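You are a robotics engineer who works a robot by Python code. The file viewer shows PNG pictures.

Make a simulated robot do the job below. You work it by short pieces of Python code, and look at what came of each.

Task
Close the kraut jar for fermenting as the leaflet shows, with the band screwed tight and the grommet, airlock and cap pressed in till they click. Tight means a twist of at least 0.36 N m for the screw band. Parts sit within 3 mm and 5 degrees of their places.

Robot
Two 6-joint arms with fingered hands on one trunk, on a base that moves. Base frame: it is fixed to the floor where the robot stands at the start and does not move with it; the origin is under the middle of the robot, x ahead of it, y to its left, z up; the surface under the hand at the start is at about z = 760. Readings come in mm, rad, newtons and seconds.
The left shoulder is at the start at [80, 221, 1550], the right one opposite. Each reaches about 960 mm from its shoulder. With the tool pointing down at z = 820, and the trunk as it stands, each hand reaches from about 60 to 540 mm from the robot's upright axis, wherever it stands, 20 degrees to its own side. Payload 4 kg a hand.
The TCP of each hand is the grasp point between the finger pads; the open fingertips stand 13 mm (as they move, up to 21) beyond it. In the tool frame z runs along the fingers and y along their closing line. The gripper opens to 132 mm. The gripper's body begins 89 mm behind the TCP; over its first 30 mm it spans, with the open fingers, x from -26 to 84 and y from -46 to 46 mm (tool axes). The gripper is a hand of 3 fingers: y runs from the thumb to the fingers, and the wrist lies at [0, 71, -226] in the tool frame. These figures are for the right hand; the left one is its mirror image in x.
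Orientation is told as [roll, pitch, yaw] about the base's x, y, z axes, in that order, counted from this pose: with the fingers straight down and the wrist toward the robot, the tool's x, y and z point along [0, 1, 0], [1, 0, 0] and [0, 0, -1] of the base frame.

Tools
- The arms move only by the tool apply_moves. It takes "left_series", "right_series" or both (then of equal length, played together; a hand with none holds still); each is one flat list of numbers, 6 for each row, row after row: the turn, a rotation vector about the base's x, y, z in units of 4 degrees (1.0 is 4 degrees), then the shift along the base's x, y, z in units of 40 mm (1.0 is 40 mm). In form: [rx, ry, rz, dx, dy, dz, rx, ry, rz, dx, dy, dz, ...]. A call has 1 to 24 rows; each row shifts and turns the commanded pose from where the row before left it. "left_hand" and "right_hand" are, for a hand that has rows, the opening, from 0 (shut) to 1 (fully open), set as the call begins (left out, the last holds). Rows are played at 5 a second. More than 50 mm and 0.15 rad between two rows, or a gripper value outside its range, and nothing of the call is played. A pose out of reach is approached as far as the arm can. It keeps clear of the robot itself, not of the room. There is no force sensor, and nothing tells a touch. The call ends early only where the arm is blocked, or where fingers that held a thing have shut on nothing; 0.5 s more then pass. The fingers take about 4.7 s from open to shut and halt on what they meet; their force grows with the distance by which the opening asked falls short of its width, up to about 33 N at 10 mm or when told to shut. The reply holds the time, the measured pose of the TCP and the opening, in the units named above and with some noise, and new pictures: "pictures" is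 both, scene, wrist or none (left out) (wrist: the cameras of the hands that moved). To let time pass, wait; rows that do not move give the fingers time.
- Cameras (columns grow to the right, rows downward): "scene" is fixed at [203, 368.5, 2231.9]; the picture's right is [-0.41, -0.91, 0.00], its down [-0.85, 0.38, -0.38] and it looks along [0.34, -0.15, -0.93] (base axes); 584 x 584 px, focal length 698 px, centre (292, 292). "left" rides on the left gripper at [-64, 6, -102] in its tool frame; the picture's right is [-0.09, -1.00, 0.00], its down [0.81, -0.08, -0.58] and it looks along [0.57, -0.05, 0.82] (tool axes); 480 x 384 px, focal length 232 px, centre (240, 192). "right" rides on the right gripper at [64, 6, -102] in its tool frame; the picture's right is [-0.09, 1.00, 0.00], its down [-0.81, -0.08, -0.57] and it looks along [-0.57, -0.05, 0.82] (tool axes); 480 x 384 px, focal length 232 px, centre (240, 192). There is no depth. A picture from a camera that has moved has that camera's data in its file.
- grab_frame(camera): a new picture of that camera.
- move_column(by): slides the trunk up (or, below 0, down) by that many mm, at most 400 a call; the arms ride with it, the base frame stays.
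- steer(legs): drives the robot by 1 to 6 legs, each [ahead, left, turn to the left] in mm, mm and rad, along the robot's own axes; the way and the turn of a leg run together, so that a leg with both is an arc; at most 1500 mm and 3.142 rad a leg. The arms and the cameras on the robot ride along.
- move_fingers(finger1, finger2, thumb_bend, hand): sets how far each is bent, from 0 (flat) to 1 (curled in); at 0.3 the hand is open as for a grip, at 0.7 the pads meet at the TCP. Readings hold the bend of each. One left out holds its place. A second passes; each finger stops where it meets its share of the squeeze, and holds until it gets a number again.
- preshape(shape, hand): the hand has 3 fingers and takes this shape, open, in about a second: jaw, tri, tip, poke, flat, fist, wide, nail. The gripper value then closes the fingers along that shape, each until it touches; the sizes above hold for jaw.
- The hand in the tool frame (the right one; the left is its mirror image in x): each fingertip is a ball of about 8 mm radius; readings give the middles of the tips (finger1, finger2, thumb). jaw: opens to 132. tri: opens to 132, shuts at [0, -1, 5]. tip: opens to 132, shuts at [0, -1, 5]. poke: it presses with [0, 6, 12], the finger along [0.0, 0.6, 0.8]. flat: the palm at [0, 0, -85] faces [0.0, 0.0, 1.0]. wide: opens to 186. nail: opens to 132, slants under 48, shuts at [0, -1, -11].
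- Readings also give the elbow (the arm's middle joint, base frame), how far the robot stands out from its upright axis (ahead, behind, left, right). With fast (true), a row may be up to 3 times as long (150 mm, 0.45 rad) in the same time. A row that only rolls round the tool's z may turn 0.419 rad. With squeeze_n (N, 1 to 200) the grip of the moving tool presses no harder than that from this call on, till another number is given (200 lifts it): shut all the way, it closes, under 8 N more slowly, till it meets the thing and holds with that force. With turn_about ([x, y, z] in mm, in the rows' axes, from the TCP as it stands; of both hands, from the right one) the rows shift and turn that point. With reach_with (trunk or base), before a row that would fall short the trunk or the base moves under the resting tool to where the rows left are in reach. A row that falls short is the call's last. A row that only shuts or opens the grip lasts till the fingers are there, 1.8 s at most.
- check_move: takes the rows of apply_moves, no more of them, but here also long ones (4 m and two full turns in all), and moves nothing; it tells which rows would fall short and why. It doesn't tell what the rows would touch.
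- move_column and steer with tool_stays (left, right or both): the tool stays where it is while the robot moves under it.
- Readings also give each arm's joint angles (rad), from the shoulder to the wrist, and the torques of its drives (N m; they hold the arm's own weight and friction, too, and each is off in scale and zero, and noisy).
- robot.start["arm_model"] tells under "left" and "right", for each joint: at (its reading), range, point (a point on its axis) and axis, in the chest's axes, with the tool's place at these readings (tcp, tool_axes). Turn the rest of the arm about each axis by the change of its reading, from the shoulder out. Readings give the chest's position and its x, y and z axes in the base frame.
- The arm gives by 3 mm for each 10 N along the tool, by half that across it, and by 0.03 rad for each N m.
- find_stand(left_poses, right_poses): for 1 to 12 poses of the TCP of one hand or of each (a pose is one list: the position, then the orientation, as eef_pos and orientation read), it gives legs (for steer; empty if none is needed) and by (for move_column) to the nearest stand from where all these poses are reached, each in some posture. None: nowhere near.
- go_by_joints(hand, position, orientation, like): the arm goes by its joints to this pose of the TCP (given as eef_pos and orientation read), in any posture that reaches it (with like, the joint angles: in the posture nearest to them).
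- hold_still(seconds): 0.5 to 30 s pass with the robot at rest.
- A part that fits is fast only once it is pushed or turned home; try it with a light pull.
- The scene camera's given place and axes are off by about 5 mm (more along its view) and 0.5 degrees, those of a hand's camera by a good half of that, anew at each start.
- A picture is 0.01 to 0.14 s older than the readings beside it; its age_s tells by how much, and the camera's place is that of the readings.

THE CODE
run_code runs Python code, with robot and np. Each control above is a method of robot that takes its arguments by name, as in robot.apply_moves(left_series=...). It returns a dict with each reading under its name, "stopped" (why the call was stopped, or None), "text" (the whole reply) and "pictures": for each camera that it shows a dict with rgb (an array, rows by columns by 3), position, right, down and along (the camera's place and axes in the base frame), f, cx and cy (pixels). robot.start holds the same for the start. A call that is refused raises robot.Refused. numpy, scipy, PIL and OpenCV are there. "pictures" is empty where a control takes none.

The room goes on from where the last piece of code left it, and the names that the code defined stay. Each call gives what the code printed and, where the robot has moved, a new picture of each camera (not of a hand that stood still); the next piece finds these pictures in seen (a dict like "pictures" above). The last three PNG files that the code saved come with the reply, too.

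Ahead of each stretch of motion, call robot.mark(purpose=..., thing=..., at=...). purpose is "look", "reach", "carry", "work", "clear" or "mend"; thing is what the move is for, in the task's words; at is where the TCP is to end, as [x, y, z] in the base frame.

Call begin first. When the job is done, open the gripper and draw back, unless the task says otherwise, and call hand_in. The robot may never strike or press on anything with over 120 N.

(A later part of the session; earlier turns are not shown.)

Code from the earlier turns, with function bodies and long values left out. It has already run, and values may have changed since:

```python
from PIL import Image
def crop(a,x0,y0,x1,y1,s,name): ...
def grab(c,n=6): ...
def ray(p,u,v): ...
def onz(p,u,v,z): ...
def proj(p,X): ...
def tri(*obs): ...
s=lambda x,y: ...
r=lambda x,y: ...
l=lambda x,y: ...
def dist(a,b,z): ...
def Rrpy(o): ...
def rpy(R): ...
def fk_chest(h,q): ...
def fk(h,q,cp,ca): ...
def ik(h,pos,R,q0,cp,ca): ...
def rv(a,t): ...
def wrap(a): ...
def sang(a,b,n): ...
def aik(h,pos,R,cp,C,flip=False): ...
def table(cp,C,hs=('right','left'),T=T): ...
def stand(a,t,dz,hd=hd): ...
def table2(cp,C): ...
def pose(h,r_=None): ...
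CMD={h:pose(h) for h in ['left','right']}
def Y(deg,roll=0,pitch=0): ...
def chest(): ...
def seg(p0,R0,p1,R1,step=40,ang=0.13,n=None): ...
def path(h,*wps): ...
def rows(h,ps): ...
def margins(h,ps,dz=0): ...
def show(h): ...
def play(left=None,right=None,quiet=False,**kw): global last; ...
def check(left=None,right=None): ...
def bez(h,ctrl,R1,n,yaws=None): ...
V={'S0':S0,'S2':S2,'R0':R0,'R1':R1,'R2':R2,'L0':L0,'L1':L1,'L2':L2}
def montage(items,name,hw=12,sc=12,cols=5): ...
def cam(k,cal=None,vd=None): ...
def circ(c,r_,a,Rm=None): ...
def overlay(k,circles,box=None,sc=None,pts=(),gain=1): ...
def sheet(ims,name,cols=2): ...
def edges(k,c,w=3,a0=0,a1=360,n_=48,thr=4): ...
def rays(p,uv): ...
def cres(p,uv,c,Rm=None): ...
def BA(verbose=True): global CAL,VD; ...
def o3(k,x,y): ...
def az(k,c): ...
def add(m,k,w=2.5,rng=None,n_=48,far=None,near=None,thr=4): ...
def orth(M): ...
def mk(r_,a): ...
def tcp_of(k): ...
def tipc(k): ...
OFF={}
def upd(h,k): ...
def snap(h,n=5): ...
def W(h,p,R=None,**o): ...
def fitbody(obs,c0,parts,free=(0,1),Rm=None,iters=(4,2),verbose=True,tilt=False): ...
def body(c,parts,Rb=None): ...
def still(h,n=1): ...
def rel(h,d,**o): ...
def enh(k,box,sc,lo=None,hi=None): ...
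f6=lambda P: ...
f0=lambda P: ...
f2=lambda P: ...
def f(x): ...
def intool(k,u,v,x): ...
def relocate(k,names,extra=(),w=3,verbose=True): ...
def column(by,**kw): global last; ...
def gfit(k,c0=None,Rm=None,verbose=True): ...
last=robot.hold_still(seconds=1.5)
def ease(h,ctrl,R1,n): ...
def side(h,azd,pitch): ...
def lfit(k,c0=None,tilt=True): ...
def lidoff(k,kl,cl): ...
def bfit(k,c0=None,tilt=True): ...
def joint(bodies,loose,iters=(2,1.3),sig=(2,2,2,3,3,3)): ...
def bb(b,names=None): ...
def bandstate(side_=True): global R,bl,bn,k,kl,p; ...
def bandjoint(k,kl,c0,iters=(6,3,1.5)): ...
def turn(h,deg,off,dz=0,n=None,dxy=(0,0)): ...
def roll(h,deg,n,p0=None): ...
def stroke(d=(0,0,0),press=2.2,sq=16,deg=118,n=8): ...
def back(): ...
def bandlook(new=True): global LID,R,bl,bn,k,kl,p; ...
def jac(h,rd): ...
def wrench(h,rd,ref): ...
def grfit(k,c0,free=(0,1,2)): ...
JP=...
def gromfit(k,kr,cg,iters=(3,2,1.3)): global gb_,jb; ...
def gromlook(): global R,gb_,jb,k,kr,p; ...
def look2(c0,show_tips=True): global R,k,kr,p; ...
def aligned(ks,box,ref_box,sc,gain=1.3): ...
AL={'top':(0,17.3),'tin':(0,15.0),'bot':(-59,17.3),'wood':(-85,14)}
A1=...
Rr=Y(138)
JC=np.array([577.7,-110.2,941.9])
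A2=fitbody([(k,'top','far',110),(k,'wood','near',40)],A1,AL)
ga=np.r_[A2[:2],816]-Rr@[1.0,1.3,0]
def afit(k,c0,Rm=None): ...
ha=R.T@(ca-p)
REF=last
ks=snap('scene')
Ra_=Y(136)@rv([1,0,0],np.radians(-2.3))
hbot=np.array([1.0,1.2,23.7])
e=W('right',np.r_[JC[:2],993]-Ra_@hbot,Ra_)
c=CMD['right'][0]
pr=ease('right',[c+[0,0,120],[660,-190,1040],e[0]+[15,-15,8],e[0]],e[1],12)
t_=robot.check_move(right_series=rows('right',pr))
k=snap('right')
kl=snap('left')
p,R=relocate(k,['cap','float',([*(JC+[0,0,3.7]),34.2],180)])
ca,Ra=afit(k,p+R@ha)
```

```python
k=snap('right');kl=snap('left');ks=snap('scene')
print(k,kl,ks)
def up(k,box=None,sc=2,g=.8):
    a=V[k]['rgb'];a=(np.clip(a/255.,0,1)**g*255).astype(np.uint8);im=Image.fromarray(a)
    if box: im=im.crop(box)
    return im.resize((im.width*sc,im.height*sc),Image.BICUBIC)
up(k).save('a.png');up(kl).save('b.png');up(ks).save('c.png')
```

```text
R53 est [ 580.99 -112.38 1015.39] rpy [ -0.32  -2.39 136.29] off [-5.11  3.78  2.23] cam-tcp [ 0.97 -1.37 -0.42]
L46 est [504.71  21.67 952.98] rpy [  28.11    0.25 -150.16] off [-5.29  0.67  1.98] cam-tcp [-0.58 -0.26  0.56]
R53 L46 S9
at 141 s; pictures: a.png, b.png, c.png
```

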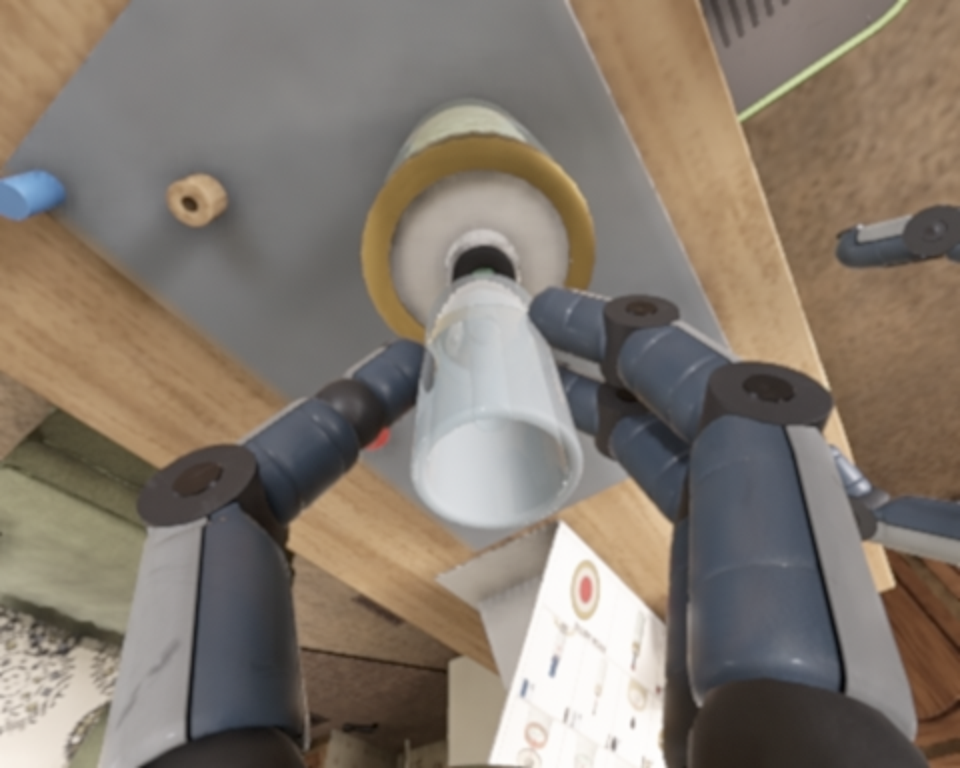

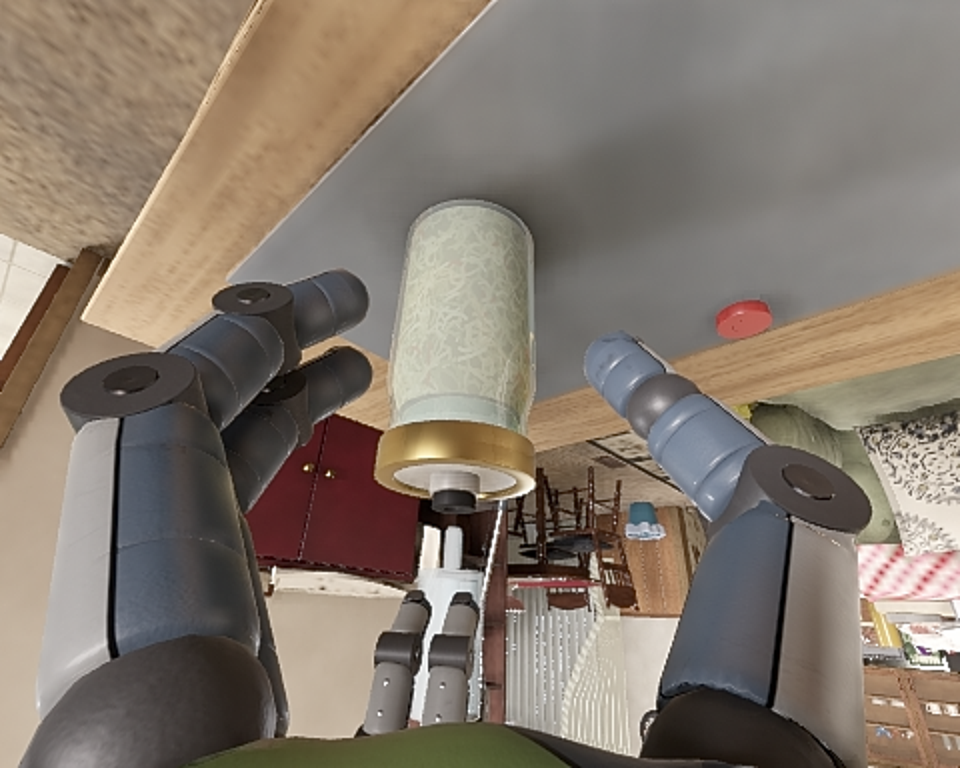

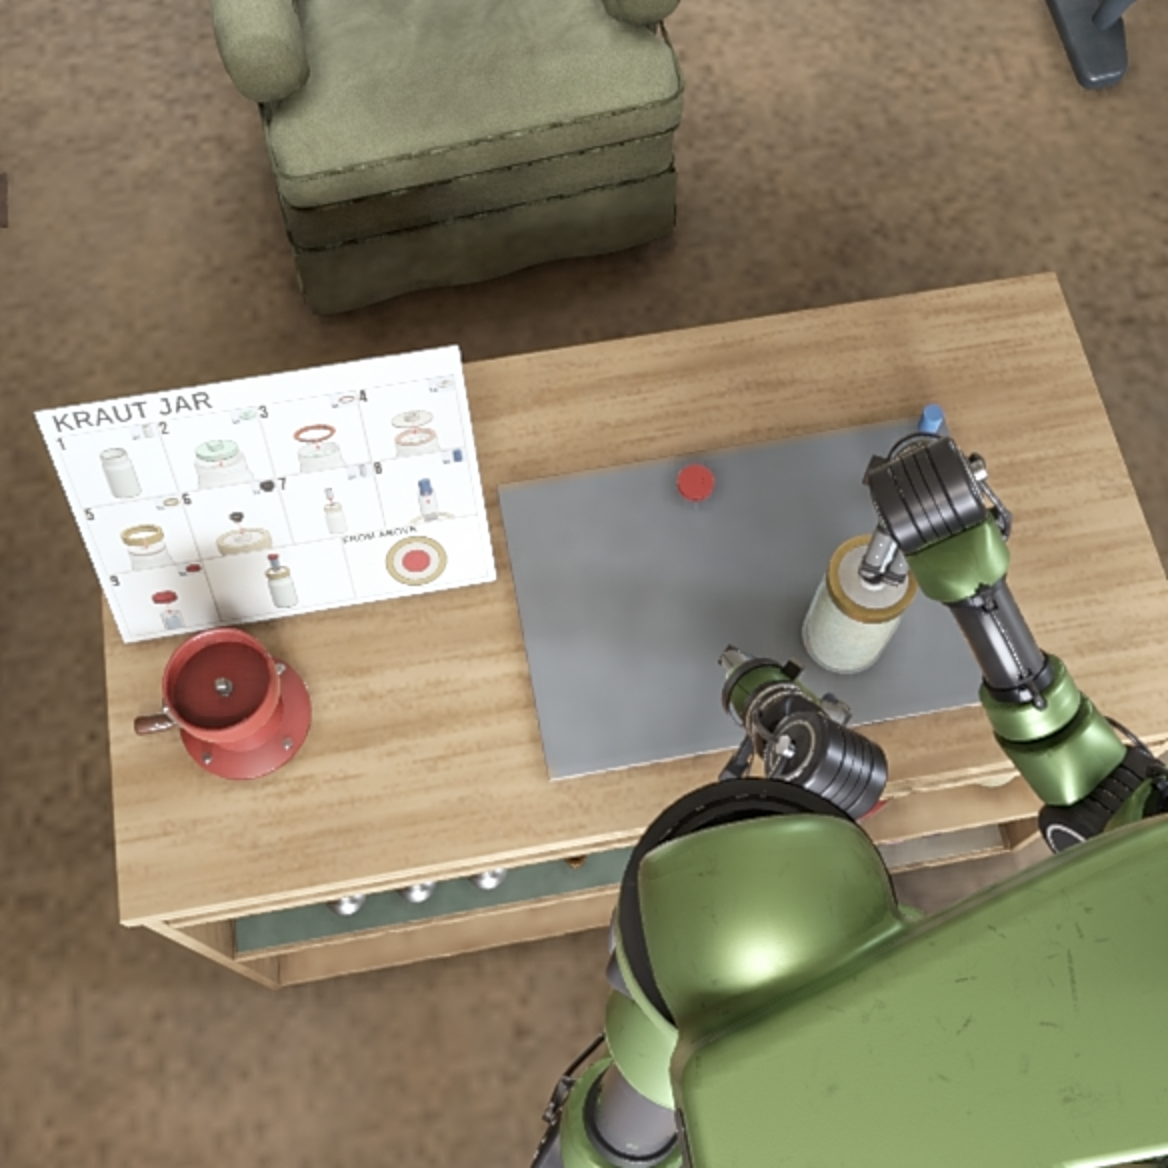

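```python
JC=np.array(JC)
B=dict(zip(JP,body(JC,JP)))
p,R=relocate(k,['float',(B['in'][:4],180),(B['top'][:4],180)])
c=fitbody([(k,'in','near',110),(k,'top',90+46,25),(k,'top',-90+46,25),(k,'bossT','near',90),(k,'gb','near',70)],JC,JP)
ideal=[[c[0],c[1],992.5,17.3],[c[0],c[1],1051.5,17.3],[c[0],c[1],969,4.7]]
im1=overlay(k,body(c,{n:JP[n] for n in ['in','top','gt','gh']})+ideal,box=[175,60,305,275],sc=5)
im2=enh(k,[175,60,305,275],5)
sheet([im1,im2],'a.png')
cl=fitbody([(kl,'gt','far',100),(kl,'gb','near',80),(kl,'top','far',100),(kl,'bot','near',70)],JC,JP,free=(0,1,2))
ideal=[[cl[0],cl[1],cl[2]+992.5-941.9,17.3],[cl[0],cl[1],cl[2]+969-941.9,4.7],[cl[0],cl[1],cl[2]+992-941.9,4.7]]
im1=overlay(kl,body(cl,{n:JP[n] for n in ['in','top','gt','gh']})+ideal,box=[185,205,275,320],sc=8)
sheet([im1,enh(kl,[185,205,275,320],8)],'b.png')
```

```text
reloc R53 [ 1.63  1.57  0.16 -0.06 -0.8   1.32] tcp [ 581.53 -111.03 1016.02] [ -0.3   -2.37 136.24] reading [-1.03 -0.67 -0.42] [0.15, 0.37, 0.21]
fit [ 577.97 -109.01  941.9 ] axis [0. 0.] [('R53', 'in', 25, -0.22, 0.77), ('R53', 'top', 5, 0.55, 0.55), ('R53', 'top', 8, -0.13, 0.5), ('R53', 'bossT', 4, 0.15, 0.15), ('R53', 'gb', 23, 0.13, 0.15)]
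fit [ 576.61 -108.38  943.07] axis [0. 0.] [('L46', 'gt', 33, -0.95, 0.95), ('L46', 'gb', 26, -0.73, 0.73), ('L46', 'top', 29, 0.06, 0.15), ('L46', 'bot', 23, 0.08, 0.12)]
at 141 s; pictures: a.png, b.png
```

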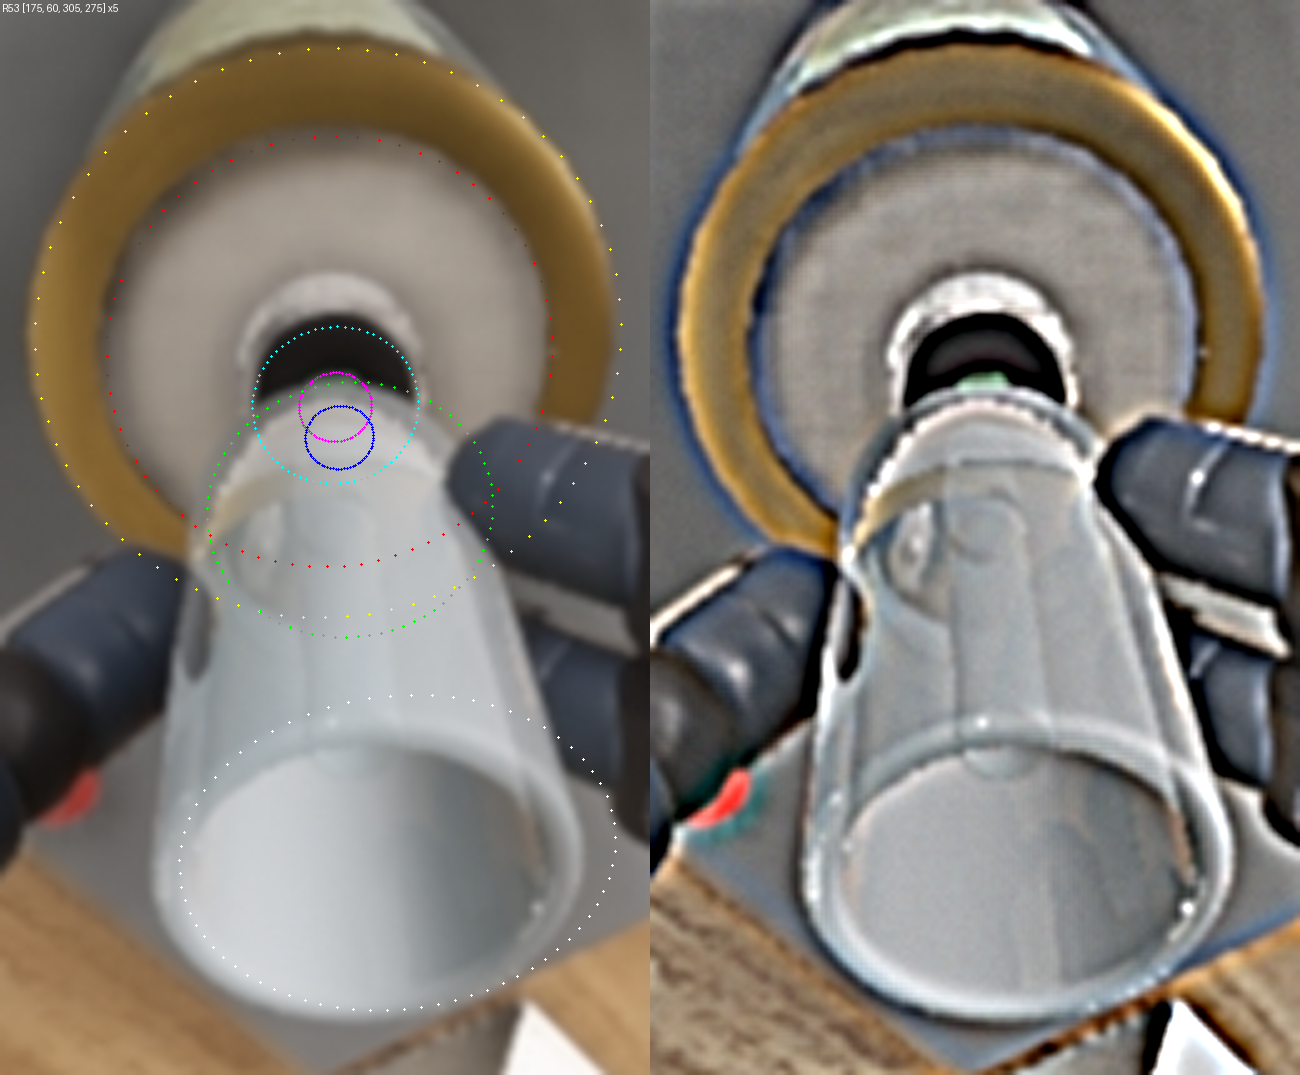

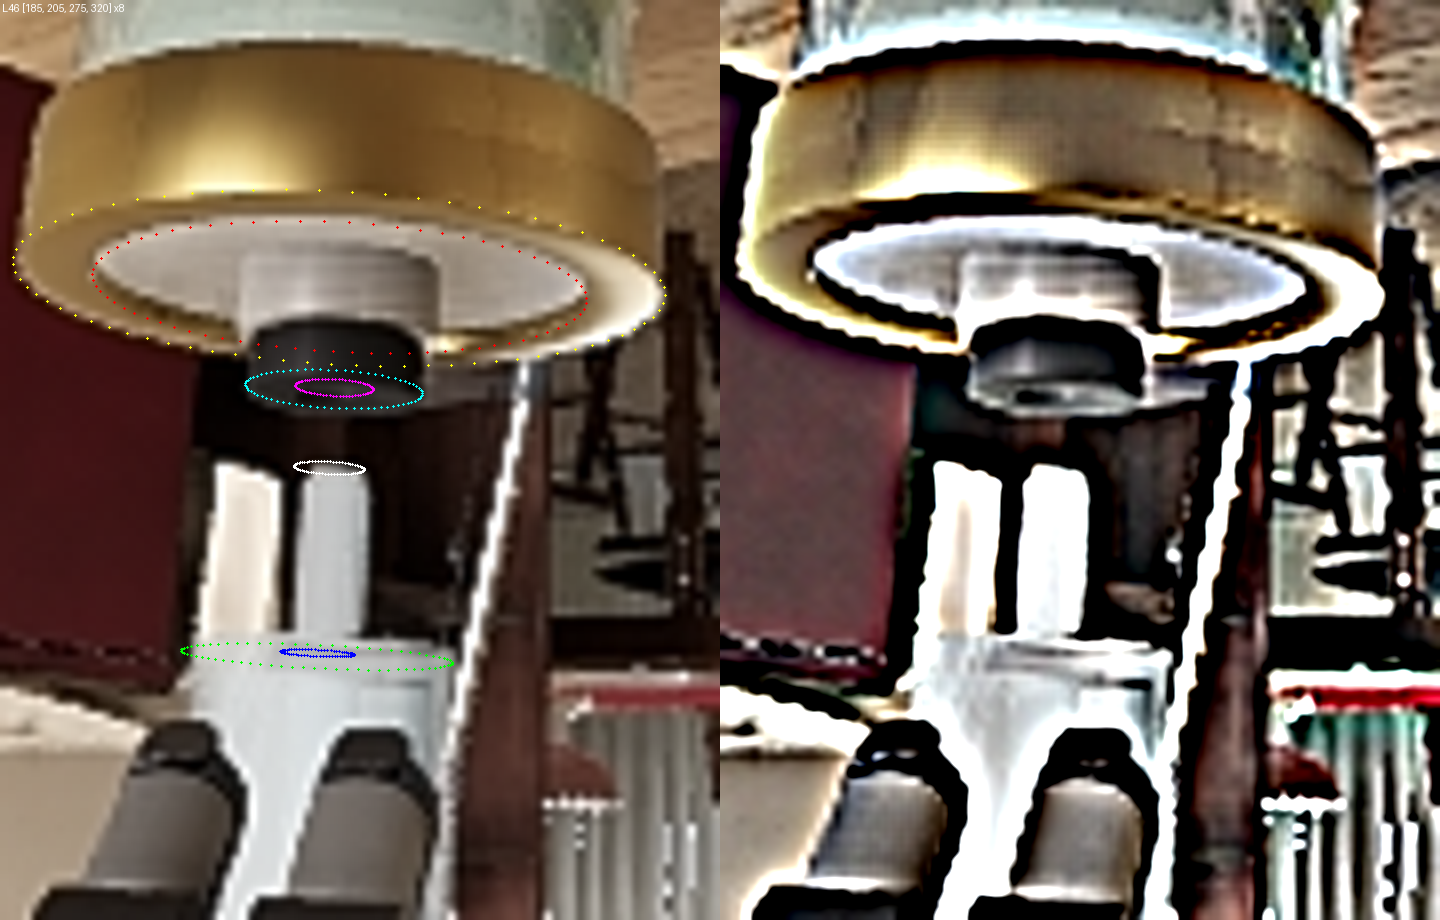

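```python
robot.mark(purpose='carry',thing='airlock',at=[579.5,-110.5,983])
play(right=rel('right',[-1.5,0.8,-9],n=3))
k=snap('right');kl=snap('left')
def aview(zb):
    c=fitbody([(k,'top',90+46,35),(k,'top',-90+46,25),(k,'bossB','near',80),(k,'gb','near',80)],JC,JP,iters=(5,2.5,1.5))
    ideal=[[c[0],c[1],zb,17.3],[c[0],c[1],zb+59,17.3]]
    im1=overlay(k,body(c,{n:JP[n] for n in ['in','top','gb','gh']})+ideal,box=[170,60,310,275],sc=4)
    cl=fitbody([(kl,'gb','near',80),(kl,'top','far',100),(kl,'bot','near',70)],JC,JP,free=(0,1,2))
    ideal=[[cl[0],cl[1],cl[2]+zb-941.9,17.3],[cl[0],cl[1],cl[2]+zb-23.5-941.9,4.7],[cl[0],cl[1],cl[2]+zb-941.9,4.7]]
    im2=overlay(kl,body(cl,{n:JP[n] for n in ['in','top','gt','gh']})+ideal,box=[185,205,275,312],sc=8)
    sheet([im1,im2],'a.png')
aview(983.5)
```

```text
right t 142.7 pos [ 581.2 -110.5 1007.6] err [-3.4   4.87  3.44] rot err deg [0.28 0.18 0.04] yaw 136.3 w 28.0 stopped None chest z 1415.3
   tips [[12.4, 21.6, 5.2], [-12.0, 19.6, 4.8], [0.0, -20.7, 2.5]] bend [0.63, 0.63, 0.61] q [-0.553, 0.159, 0.0, 2.091, -0.586, -1.841, -2.349] tau [1.08, 11.78, 0.36, 5.29, -0.39, 0.4, 0.24]
R54 est [ 581.12 -110.79 1007.95] rpy [ -0.36  -2.43 136.31] off [-3.48  4.57  3.79] cam-tcp [-0.16 -0.58  0.7 ]
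L47 est [504.71  21.67 953.03] rpy [  28.11    0.26 -150.16] off [-5.29  0.67  2.03] cam-tcp [-0.58 -0.26  0.46]
fit [ 578.42 -110.1   941.9 ] axis [0. 0.] [('R54', 'top', 6, -0.8, 1.04), ('R54', 'top', 7, -0.09, 0.2), ('R54', 'bossB', 26, -0.27, 0.27), ('R54', 'gb', 26, 0.33, 0.33)]
fit [ 577.45 -109.77  942.31] axis [0. 0.] [('L47', 'gb', 26, -0.25, 0.31), ('L47', 'top', 29, -0.29, 0.39), ('L47', 'bot', 23, 0.08, 0.09)]
at 143 s; pictures: scene, right, a.png
```

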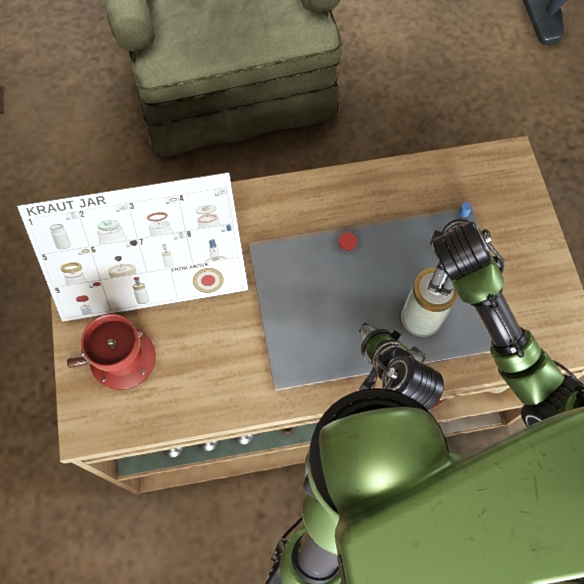

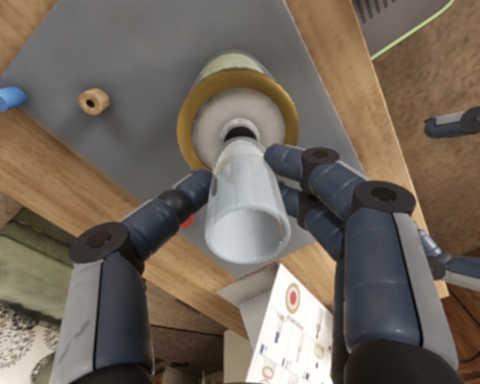

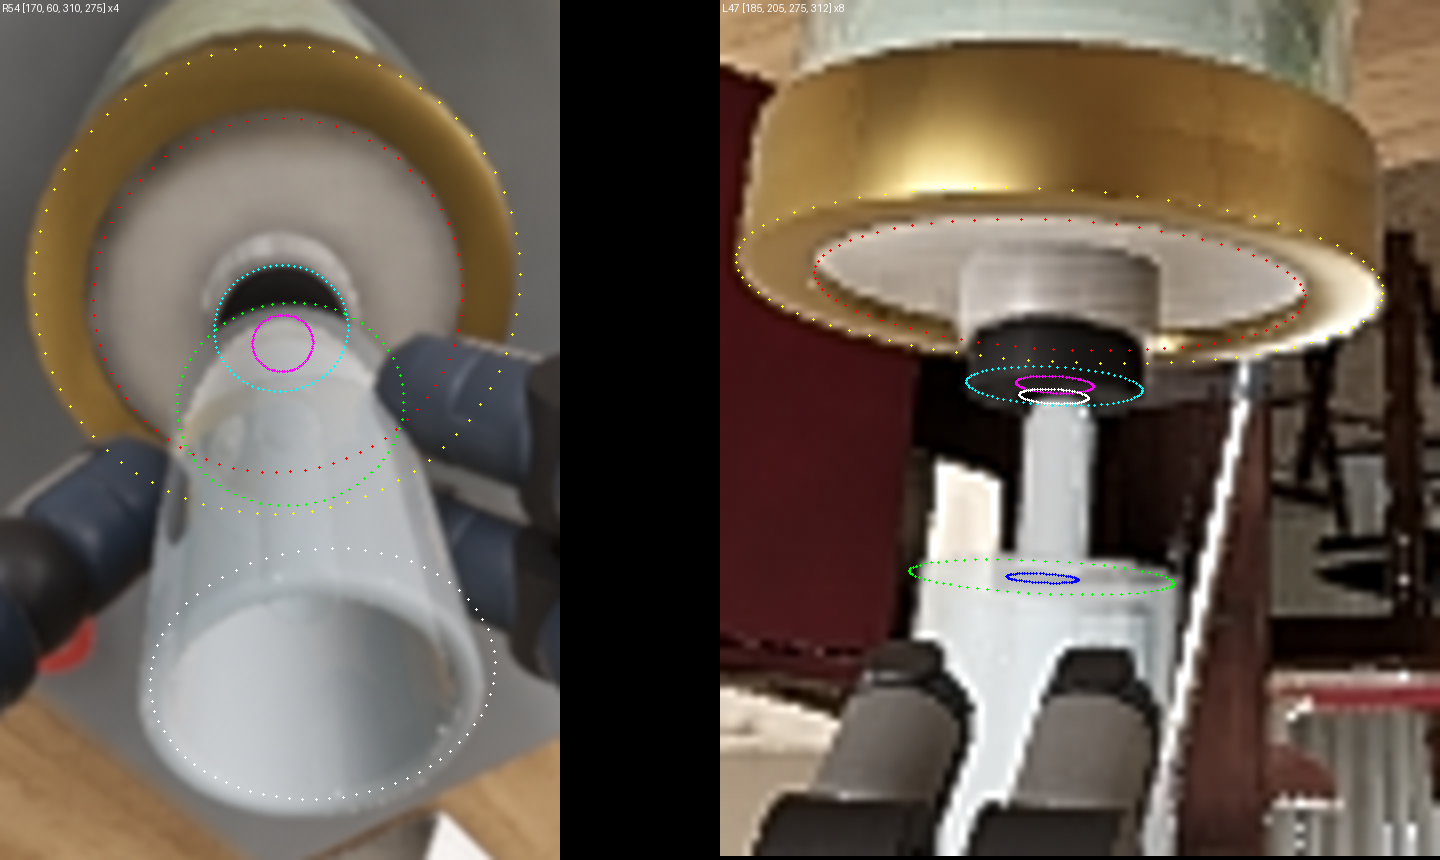

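```python
REF=last
p0=CMD['right'][0]
play(right=path('right',(p0+[-1.4,-0.3,-2],None,dict(n=1)),(p0+[-1.6,-0.4,-16],None,dict(n=4))))
print('wrench',wrench('right',last,REF))
k=snap('right');kl=snap('left');aview(968.5)
```

```text
right t 144.1 pos [ 577.1 -111.9  991.9] err [-5.9   3.87  3.74] rot err deg [0.12 0.09 0.04] yaw 136.3 w 27.8 stopped None chest z 1415.3
   tips [[11.8, 19.8, 4.6], [-12.0, 19.6, 4.8], [0.0, -20.7, 2.5]] bend [0.63, 0.63, 0.61] q [-0.553, 0.127, 0.0, 2.079, -0.581, -1.803, -2.321] tau [0.69, 9.31, 0.28, 5.28, -0.23, -0.2, 0.05]
wrench [-6.36 -0.78 -1.72  0.16 -0.9   0.24]
R55 est [ 577.88 -111.58  991.76] rpy [ -0.38  -2.32 136.3 ] off [-5.12  4.19  3.6 ] cam-tcp [ 1.56  0.65 -0.28]
L48 est [504.81  21.57 952.98] rpy [  28.11    0.25 -150.16] off [-5.19  0.57  1.98] cam-tcp [-0.58 -0.26  0.56]
fit [ 578.62 -109.8   941.9 ] axis [0. 0.] [('R55', 'top', 3, -0.97, 0.97), ('R55', 'top', 7, 0.49, 0.49), ('R55', 'bossB', 26, -0.1, 0.16), ('R55', 'gb', 6, 0.1, 0.75)]
fit [ 577.38 -109.9   942.18] axis [0. 0.] [('L48', 'gb', 26, -0.27, 0.27), ('L48', 'top', 28, -0.31, 0.4), ('L48', 'bot', 23, 0.09, 0.1)]
at 144 s; pictures: scene, right, a.png
```

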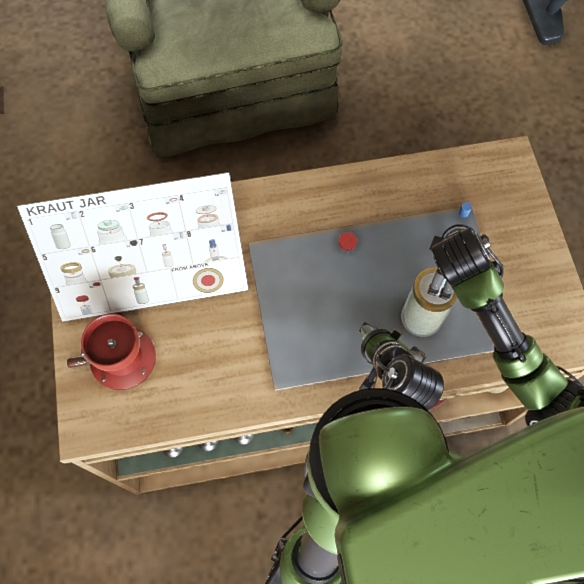

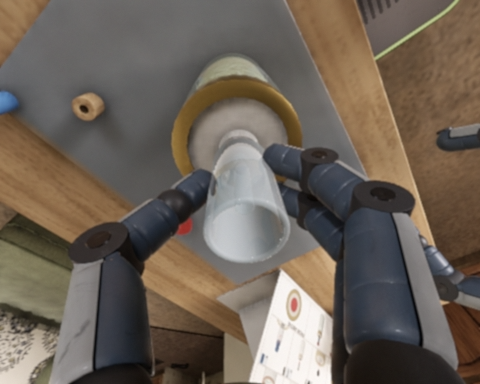

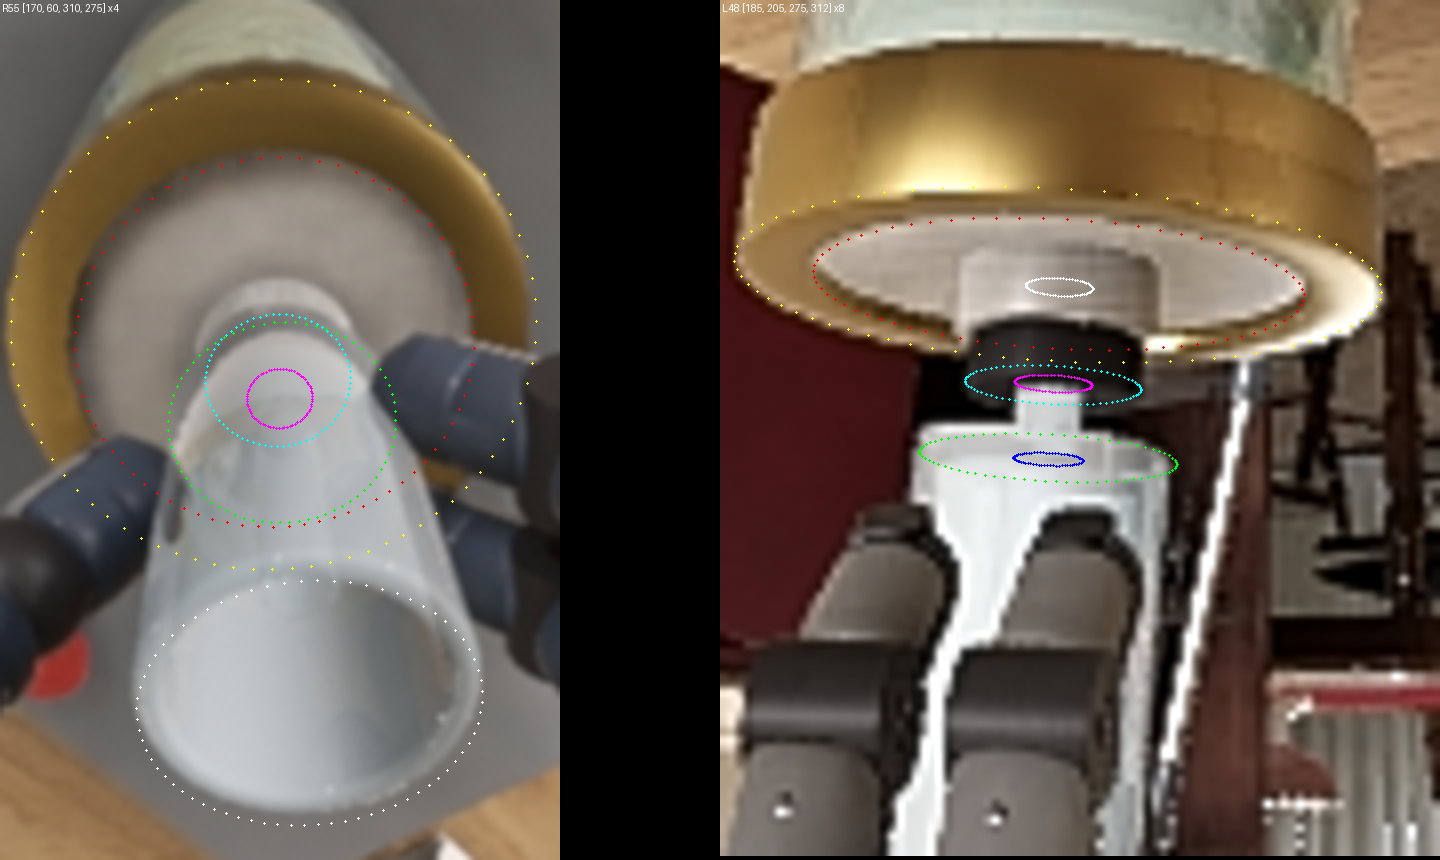

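```python
robot.mark(purpose='work',thing='airlock',at=[578.3,-111,982])
REF=last;kl_in=kl;k_in=k
p0=CMD['right'][0]
play(right=path('right',(p0+[.4,.6,-6],None,dict(n=2)),(p0+[.4,.6,-16],None,dict(n=5))),right_hand=0,squeeze_n=32)
print('wrench',wrench('right',last,REF))
k=snap('right');kl=snap('left');aview(959)
```

```text
right t 146.1 pos [ 579.7 -110.1  983.3] err [-3.7   5.07 11.14] rot err deg [ 0.05 -0.15  0.15] yaw 136.4 w 29.7 stopped None chest z 1416.1
   tips [[11.3, 19.8, 4.3], [-12.1, 20.5, 4.2], [0.3, -19.7, 2.4]] bend [0.63, 0.63, 0.61] q [-0.555, 0.117, 0.0, 2.061, -0.578, -1.773, -2.304] tau [1.77, 2.38, 0.17, -1.16, 0.39, -1.42, -0.03]
wrench [  2.99  -1.43 -16.7    0.19   1.1   -0.28]
R56 est [ 579.99 -111.1   982.56] rpy [ -0.57  -2.12 136.43] off [-3.41  4.06 10.4 ] cam-tcp [ 0.58 -2.   -1.48]
L49 est [504.61  22.08 952.59] rpy [  28.15    0.24 -150.17] off [-5.39  1.08  1.59] cam-tcp [ 0.03 -0.24 -0.03]
fit [ 578.54 -111.84  941.9 ] axis [0. 0.] [('R56', 'top', 3, -0.4, 0.4), ('R56', 'top', 5, 1.09, 1.09), ('R56', 'bossB', 26, -0.01, 0.1), ('R56', 'gb', 24, -0.21, 0.21)]
fit [ 577.61 -109.31  941.83] axis [0. 0.] [('L49', 'gb', 26, -0.5, 0.5), ('L49', 'top', 32, -0.28, 0.37), ('L49', 'bot', 23, -0.01, 0.12)]
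at 146 s; pictures: scene, right, a.png
```

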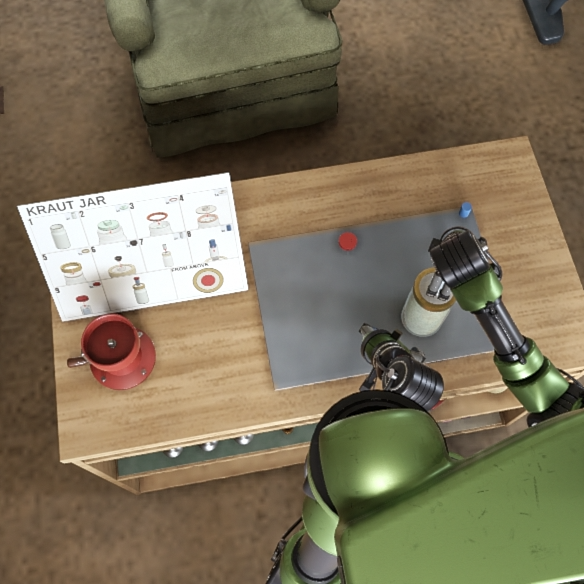

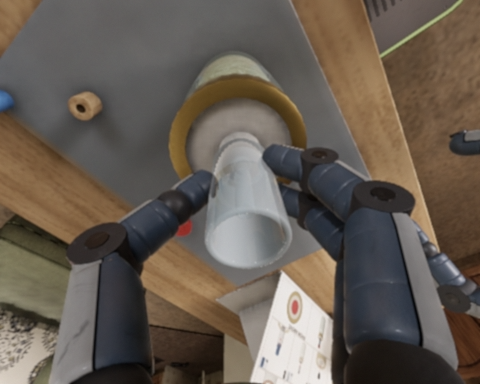

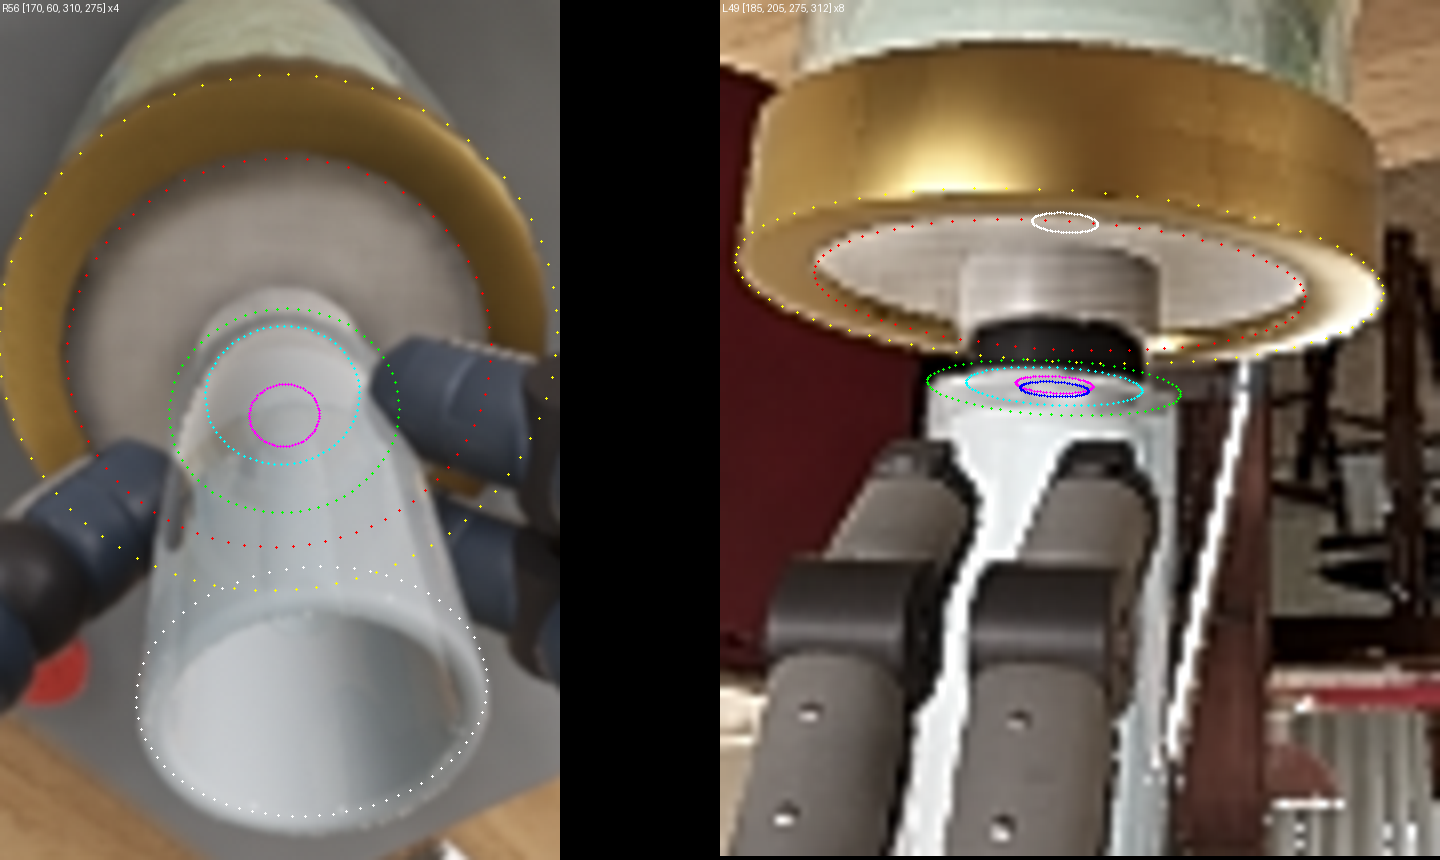

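```python
kl_a=kl
play(right=rel('right',[-.5,-.3,-5.5],n=3))
print('wrench',wrench('right',last,REF))
k=snap('right');kl=snap('left');kl_b=kl
sheet(aligned([kl_a,kl_b],[200,228,255,300],[190,205,270,238],12),'a.png')
```

```text
right t 146.9 pos [ 580.2 -110.7  981.8] err [-2.7   4.77 15.14] rot err deg [ 0.41 -0.35  0.08] yaw 136.4 w 31.1 stopped None chest z 1415.5
   tips [[11.3, 19.8, 4.3], [-12.1, 20.5, 4.2], [-0.1, -20.4, 1.1]] bend [0.64, 0.64, 0.6] q [-0.553, 0.115, 0.0, 2.059, -0.574, -1.768, -2.3] tau [-0.2, -3.38, 0.12, -3.38, 0.99, -1.91, 0.02]
wrench [ -5.58   1.17 -26.94  -0.21  -0.82  -0.05]
R57 est [ 579.18 -111.39  981.73] rpy [ -0.79  -2.15 136.37] off [-3.72  4.07 15.08] cam-tcp [-2.04 -1.38 -0.13]
L50 est [503.32  22.32 953.09] rpy [  28.11    0.39 -150.25] off [-6.68  1.32  2.09] cam-tcp [-0.35  0.04 -0.43]
at 147 s; pictures: scene, a.png
```

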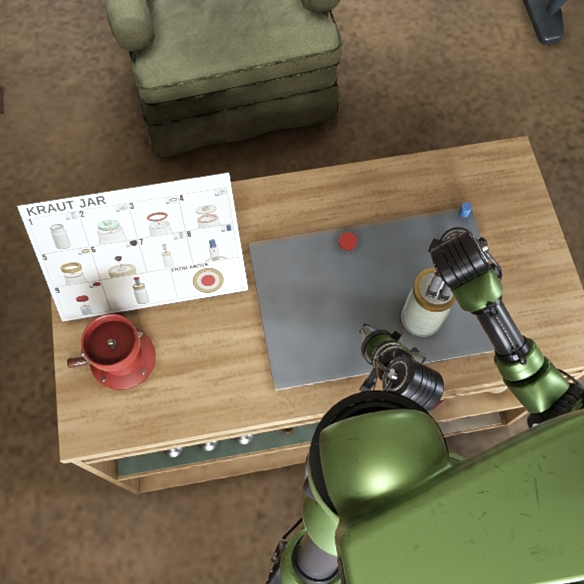

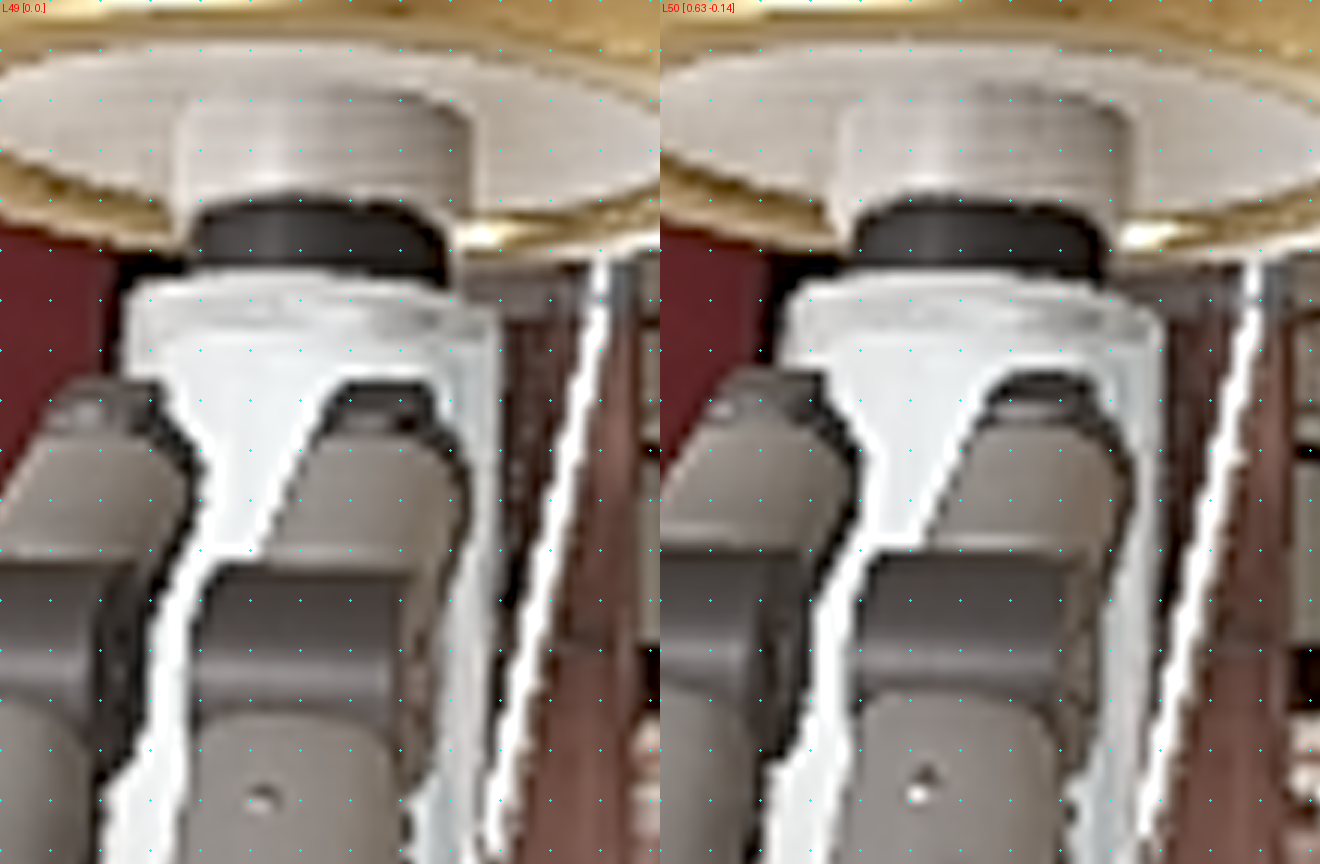

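```python
play(right=rel('right',[.5,.3,16.5],n=4))
print('wrench',wrench('right',last,REF))
k=snap('right');kl=snap('left');kl_c=kl
sheet(aligned([kl_b,kl_c],[200,228,255,300],[190,205,270,238],12),'a.png')
```

```text
right t 148.1 pos [ 577.6 -111.1  983.7] err [-5.8   4.07  0.54] rot err deg [0.24 0.3  0.16] yaw 136.4 w 30.9 stopped None chest z 1415.1
   tips [[11.3, 19.8, 4.3], [-12.1, 20.5, 4.2], [-0.2, -21.1, 1.8]] bend [0.63, 0.63, 0.6] q [-0.557, 0.119, 0.0, 2.066, -0.578, -1.791, -2.311] tau [0.34, 10.83, -0.59, 6.26, -0.51, -0.14, 0.18]
wrench [ 0.25  1.55  3.35 -0.39  0.06 -0.26]
R58 est [ 577.61 -111.81  983.84] rpy [ -0.26  -2.58 136.44] off [-5.79  3.36  0.69] cam-tcp [ 0.02 -1.41  0.29]
L51 est [504.76  21.58 952.69] rpy [  28.09    0.31 -150.23] off [-5.24  0.58  1.69] cam-tcp [-0.68 -0.25  0.79]
at 148 s; pictures: scene, a.png
```

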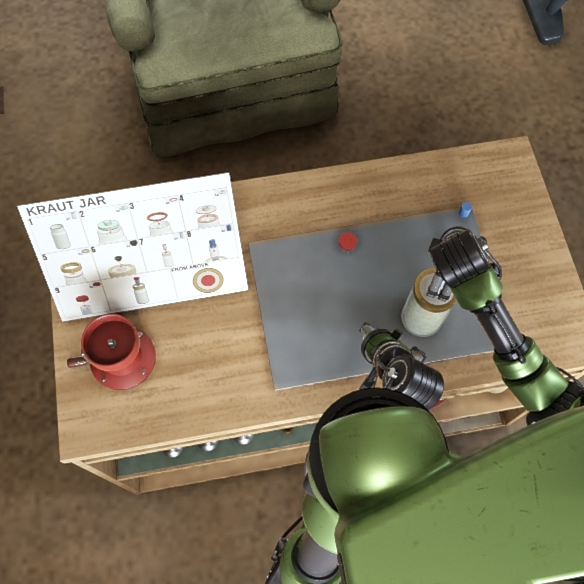

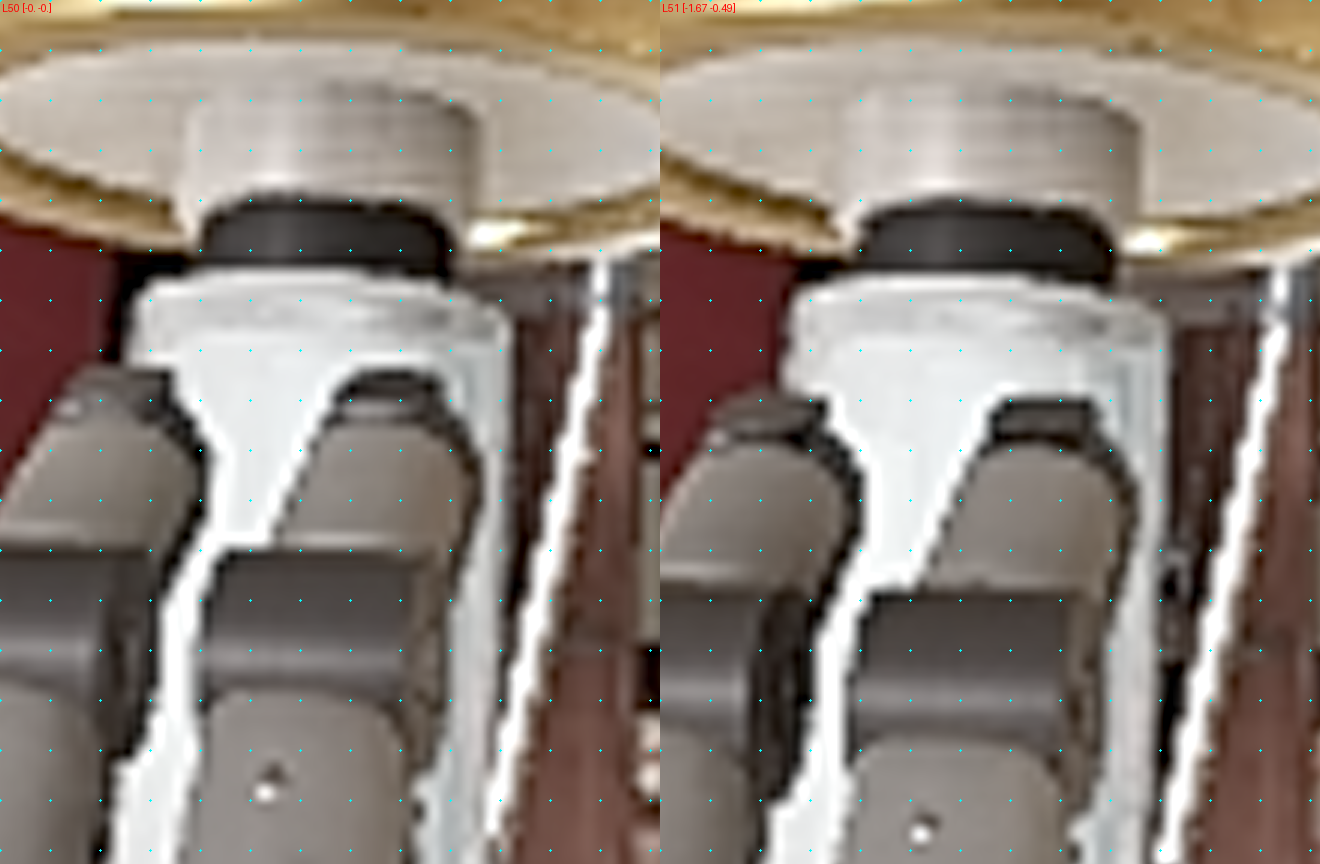

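```python
play(right=rel('right',[0,0,1.6],n=1))
print('wrench',wrench('right',last,REF))
k=snap('right');kl=snap('left');kl_d=kl
sheet(aligned([kl_b,kl_d],[200,228,255,300],[190,205,270,238],12),'a.png')
```

```text
right t 148.5 pos [ 577.6 -110.7  984. ] err [-5.8   4.47 -0.76] rot err deg [0.16 0.38 0.1 ] yaw 136.4 w 30.7 stopped None chest z 1415.3
   tips [[11.3, 19.8, 4.3], [-12.1, 20.5, 4.2], [-0.2, -21.1, 1.8]] bend [0.63, 0.63, 0.6] q [-0.559, 0.12, 0.0, 2.066, -0.579, -1.791, -2.309] tau [0.09, 13.09, 0.01, 7.14, -0.6, 0.19, 0.08]
wrench [ 2.93  2.62  7.18 -0.64  0.57 -0.24]
R59 est [ 577.6  -111.42  984.14] rpy [ -0.19  -2.58 136.4 ] off [-5.79  3.74 -0.62] cam-tcp [ 0.01 -1.44  0.27]
L52 est [504.56  21.68 952.64] rpy [  28.09    0.31 -150.23] off [-5.44  0.68  1.64] cam-tcp [-0.68 -0.24  0.88]
at 149 s; pictures: scene, a.png
```

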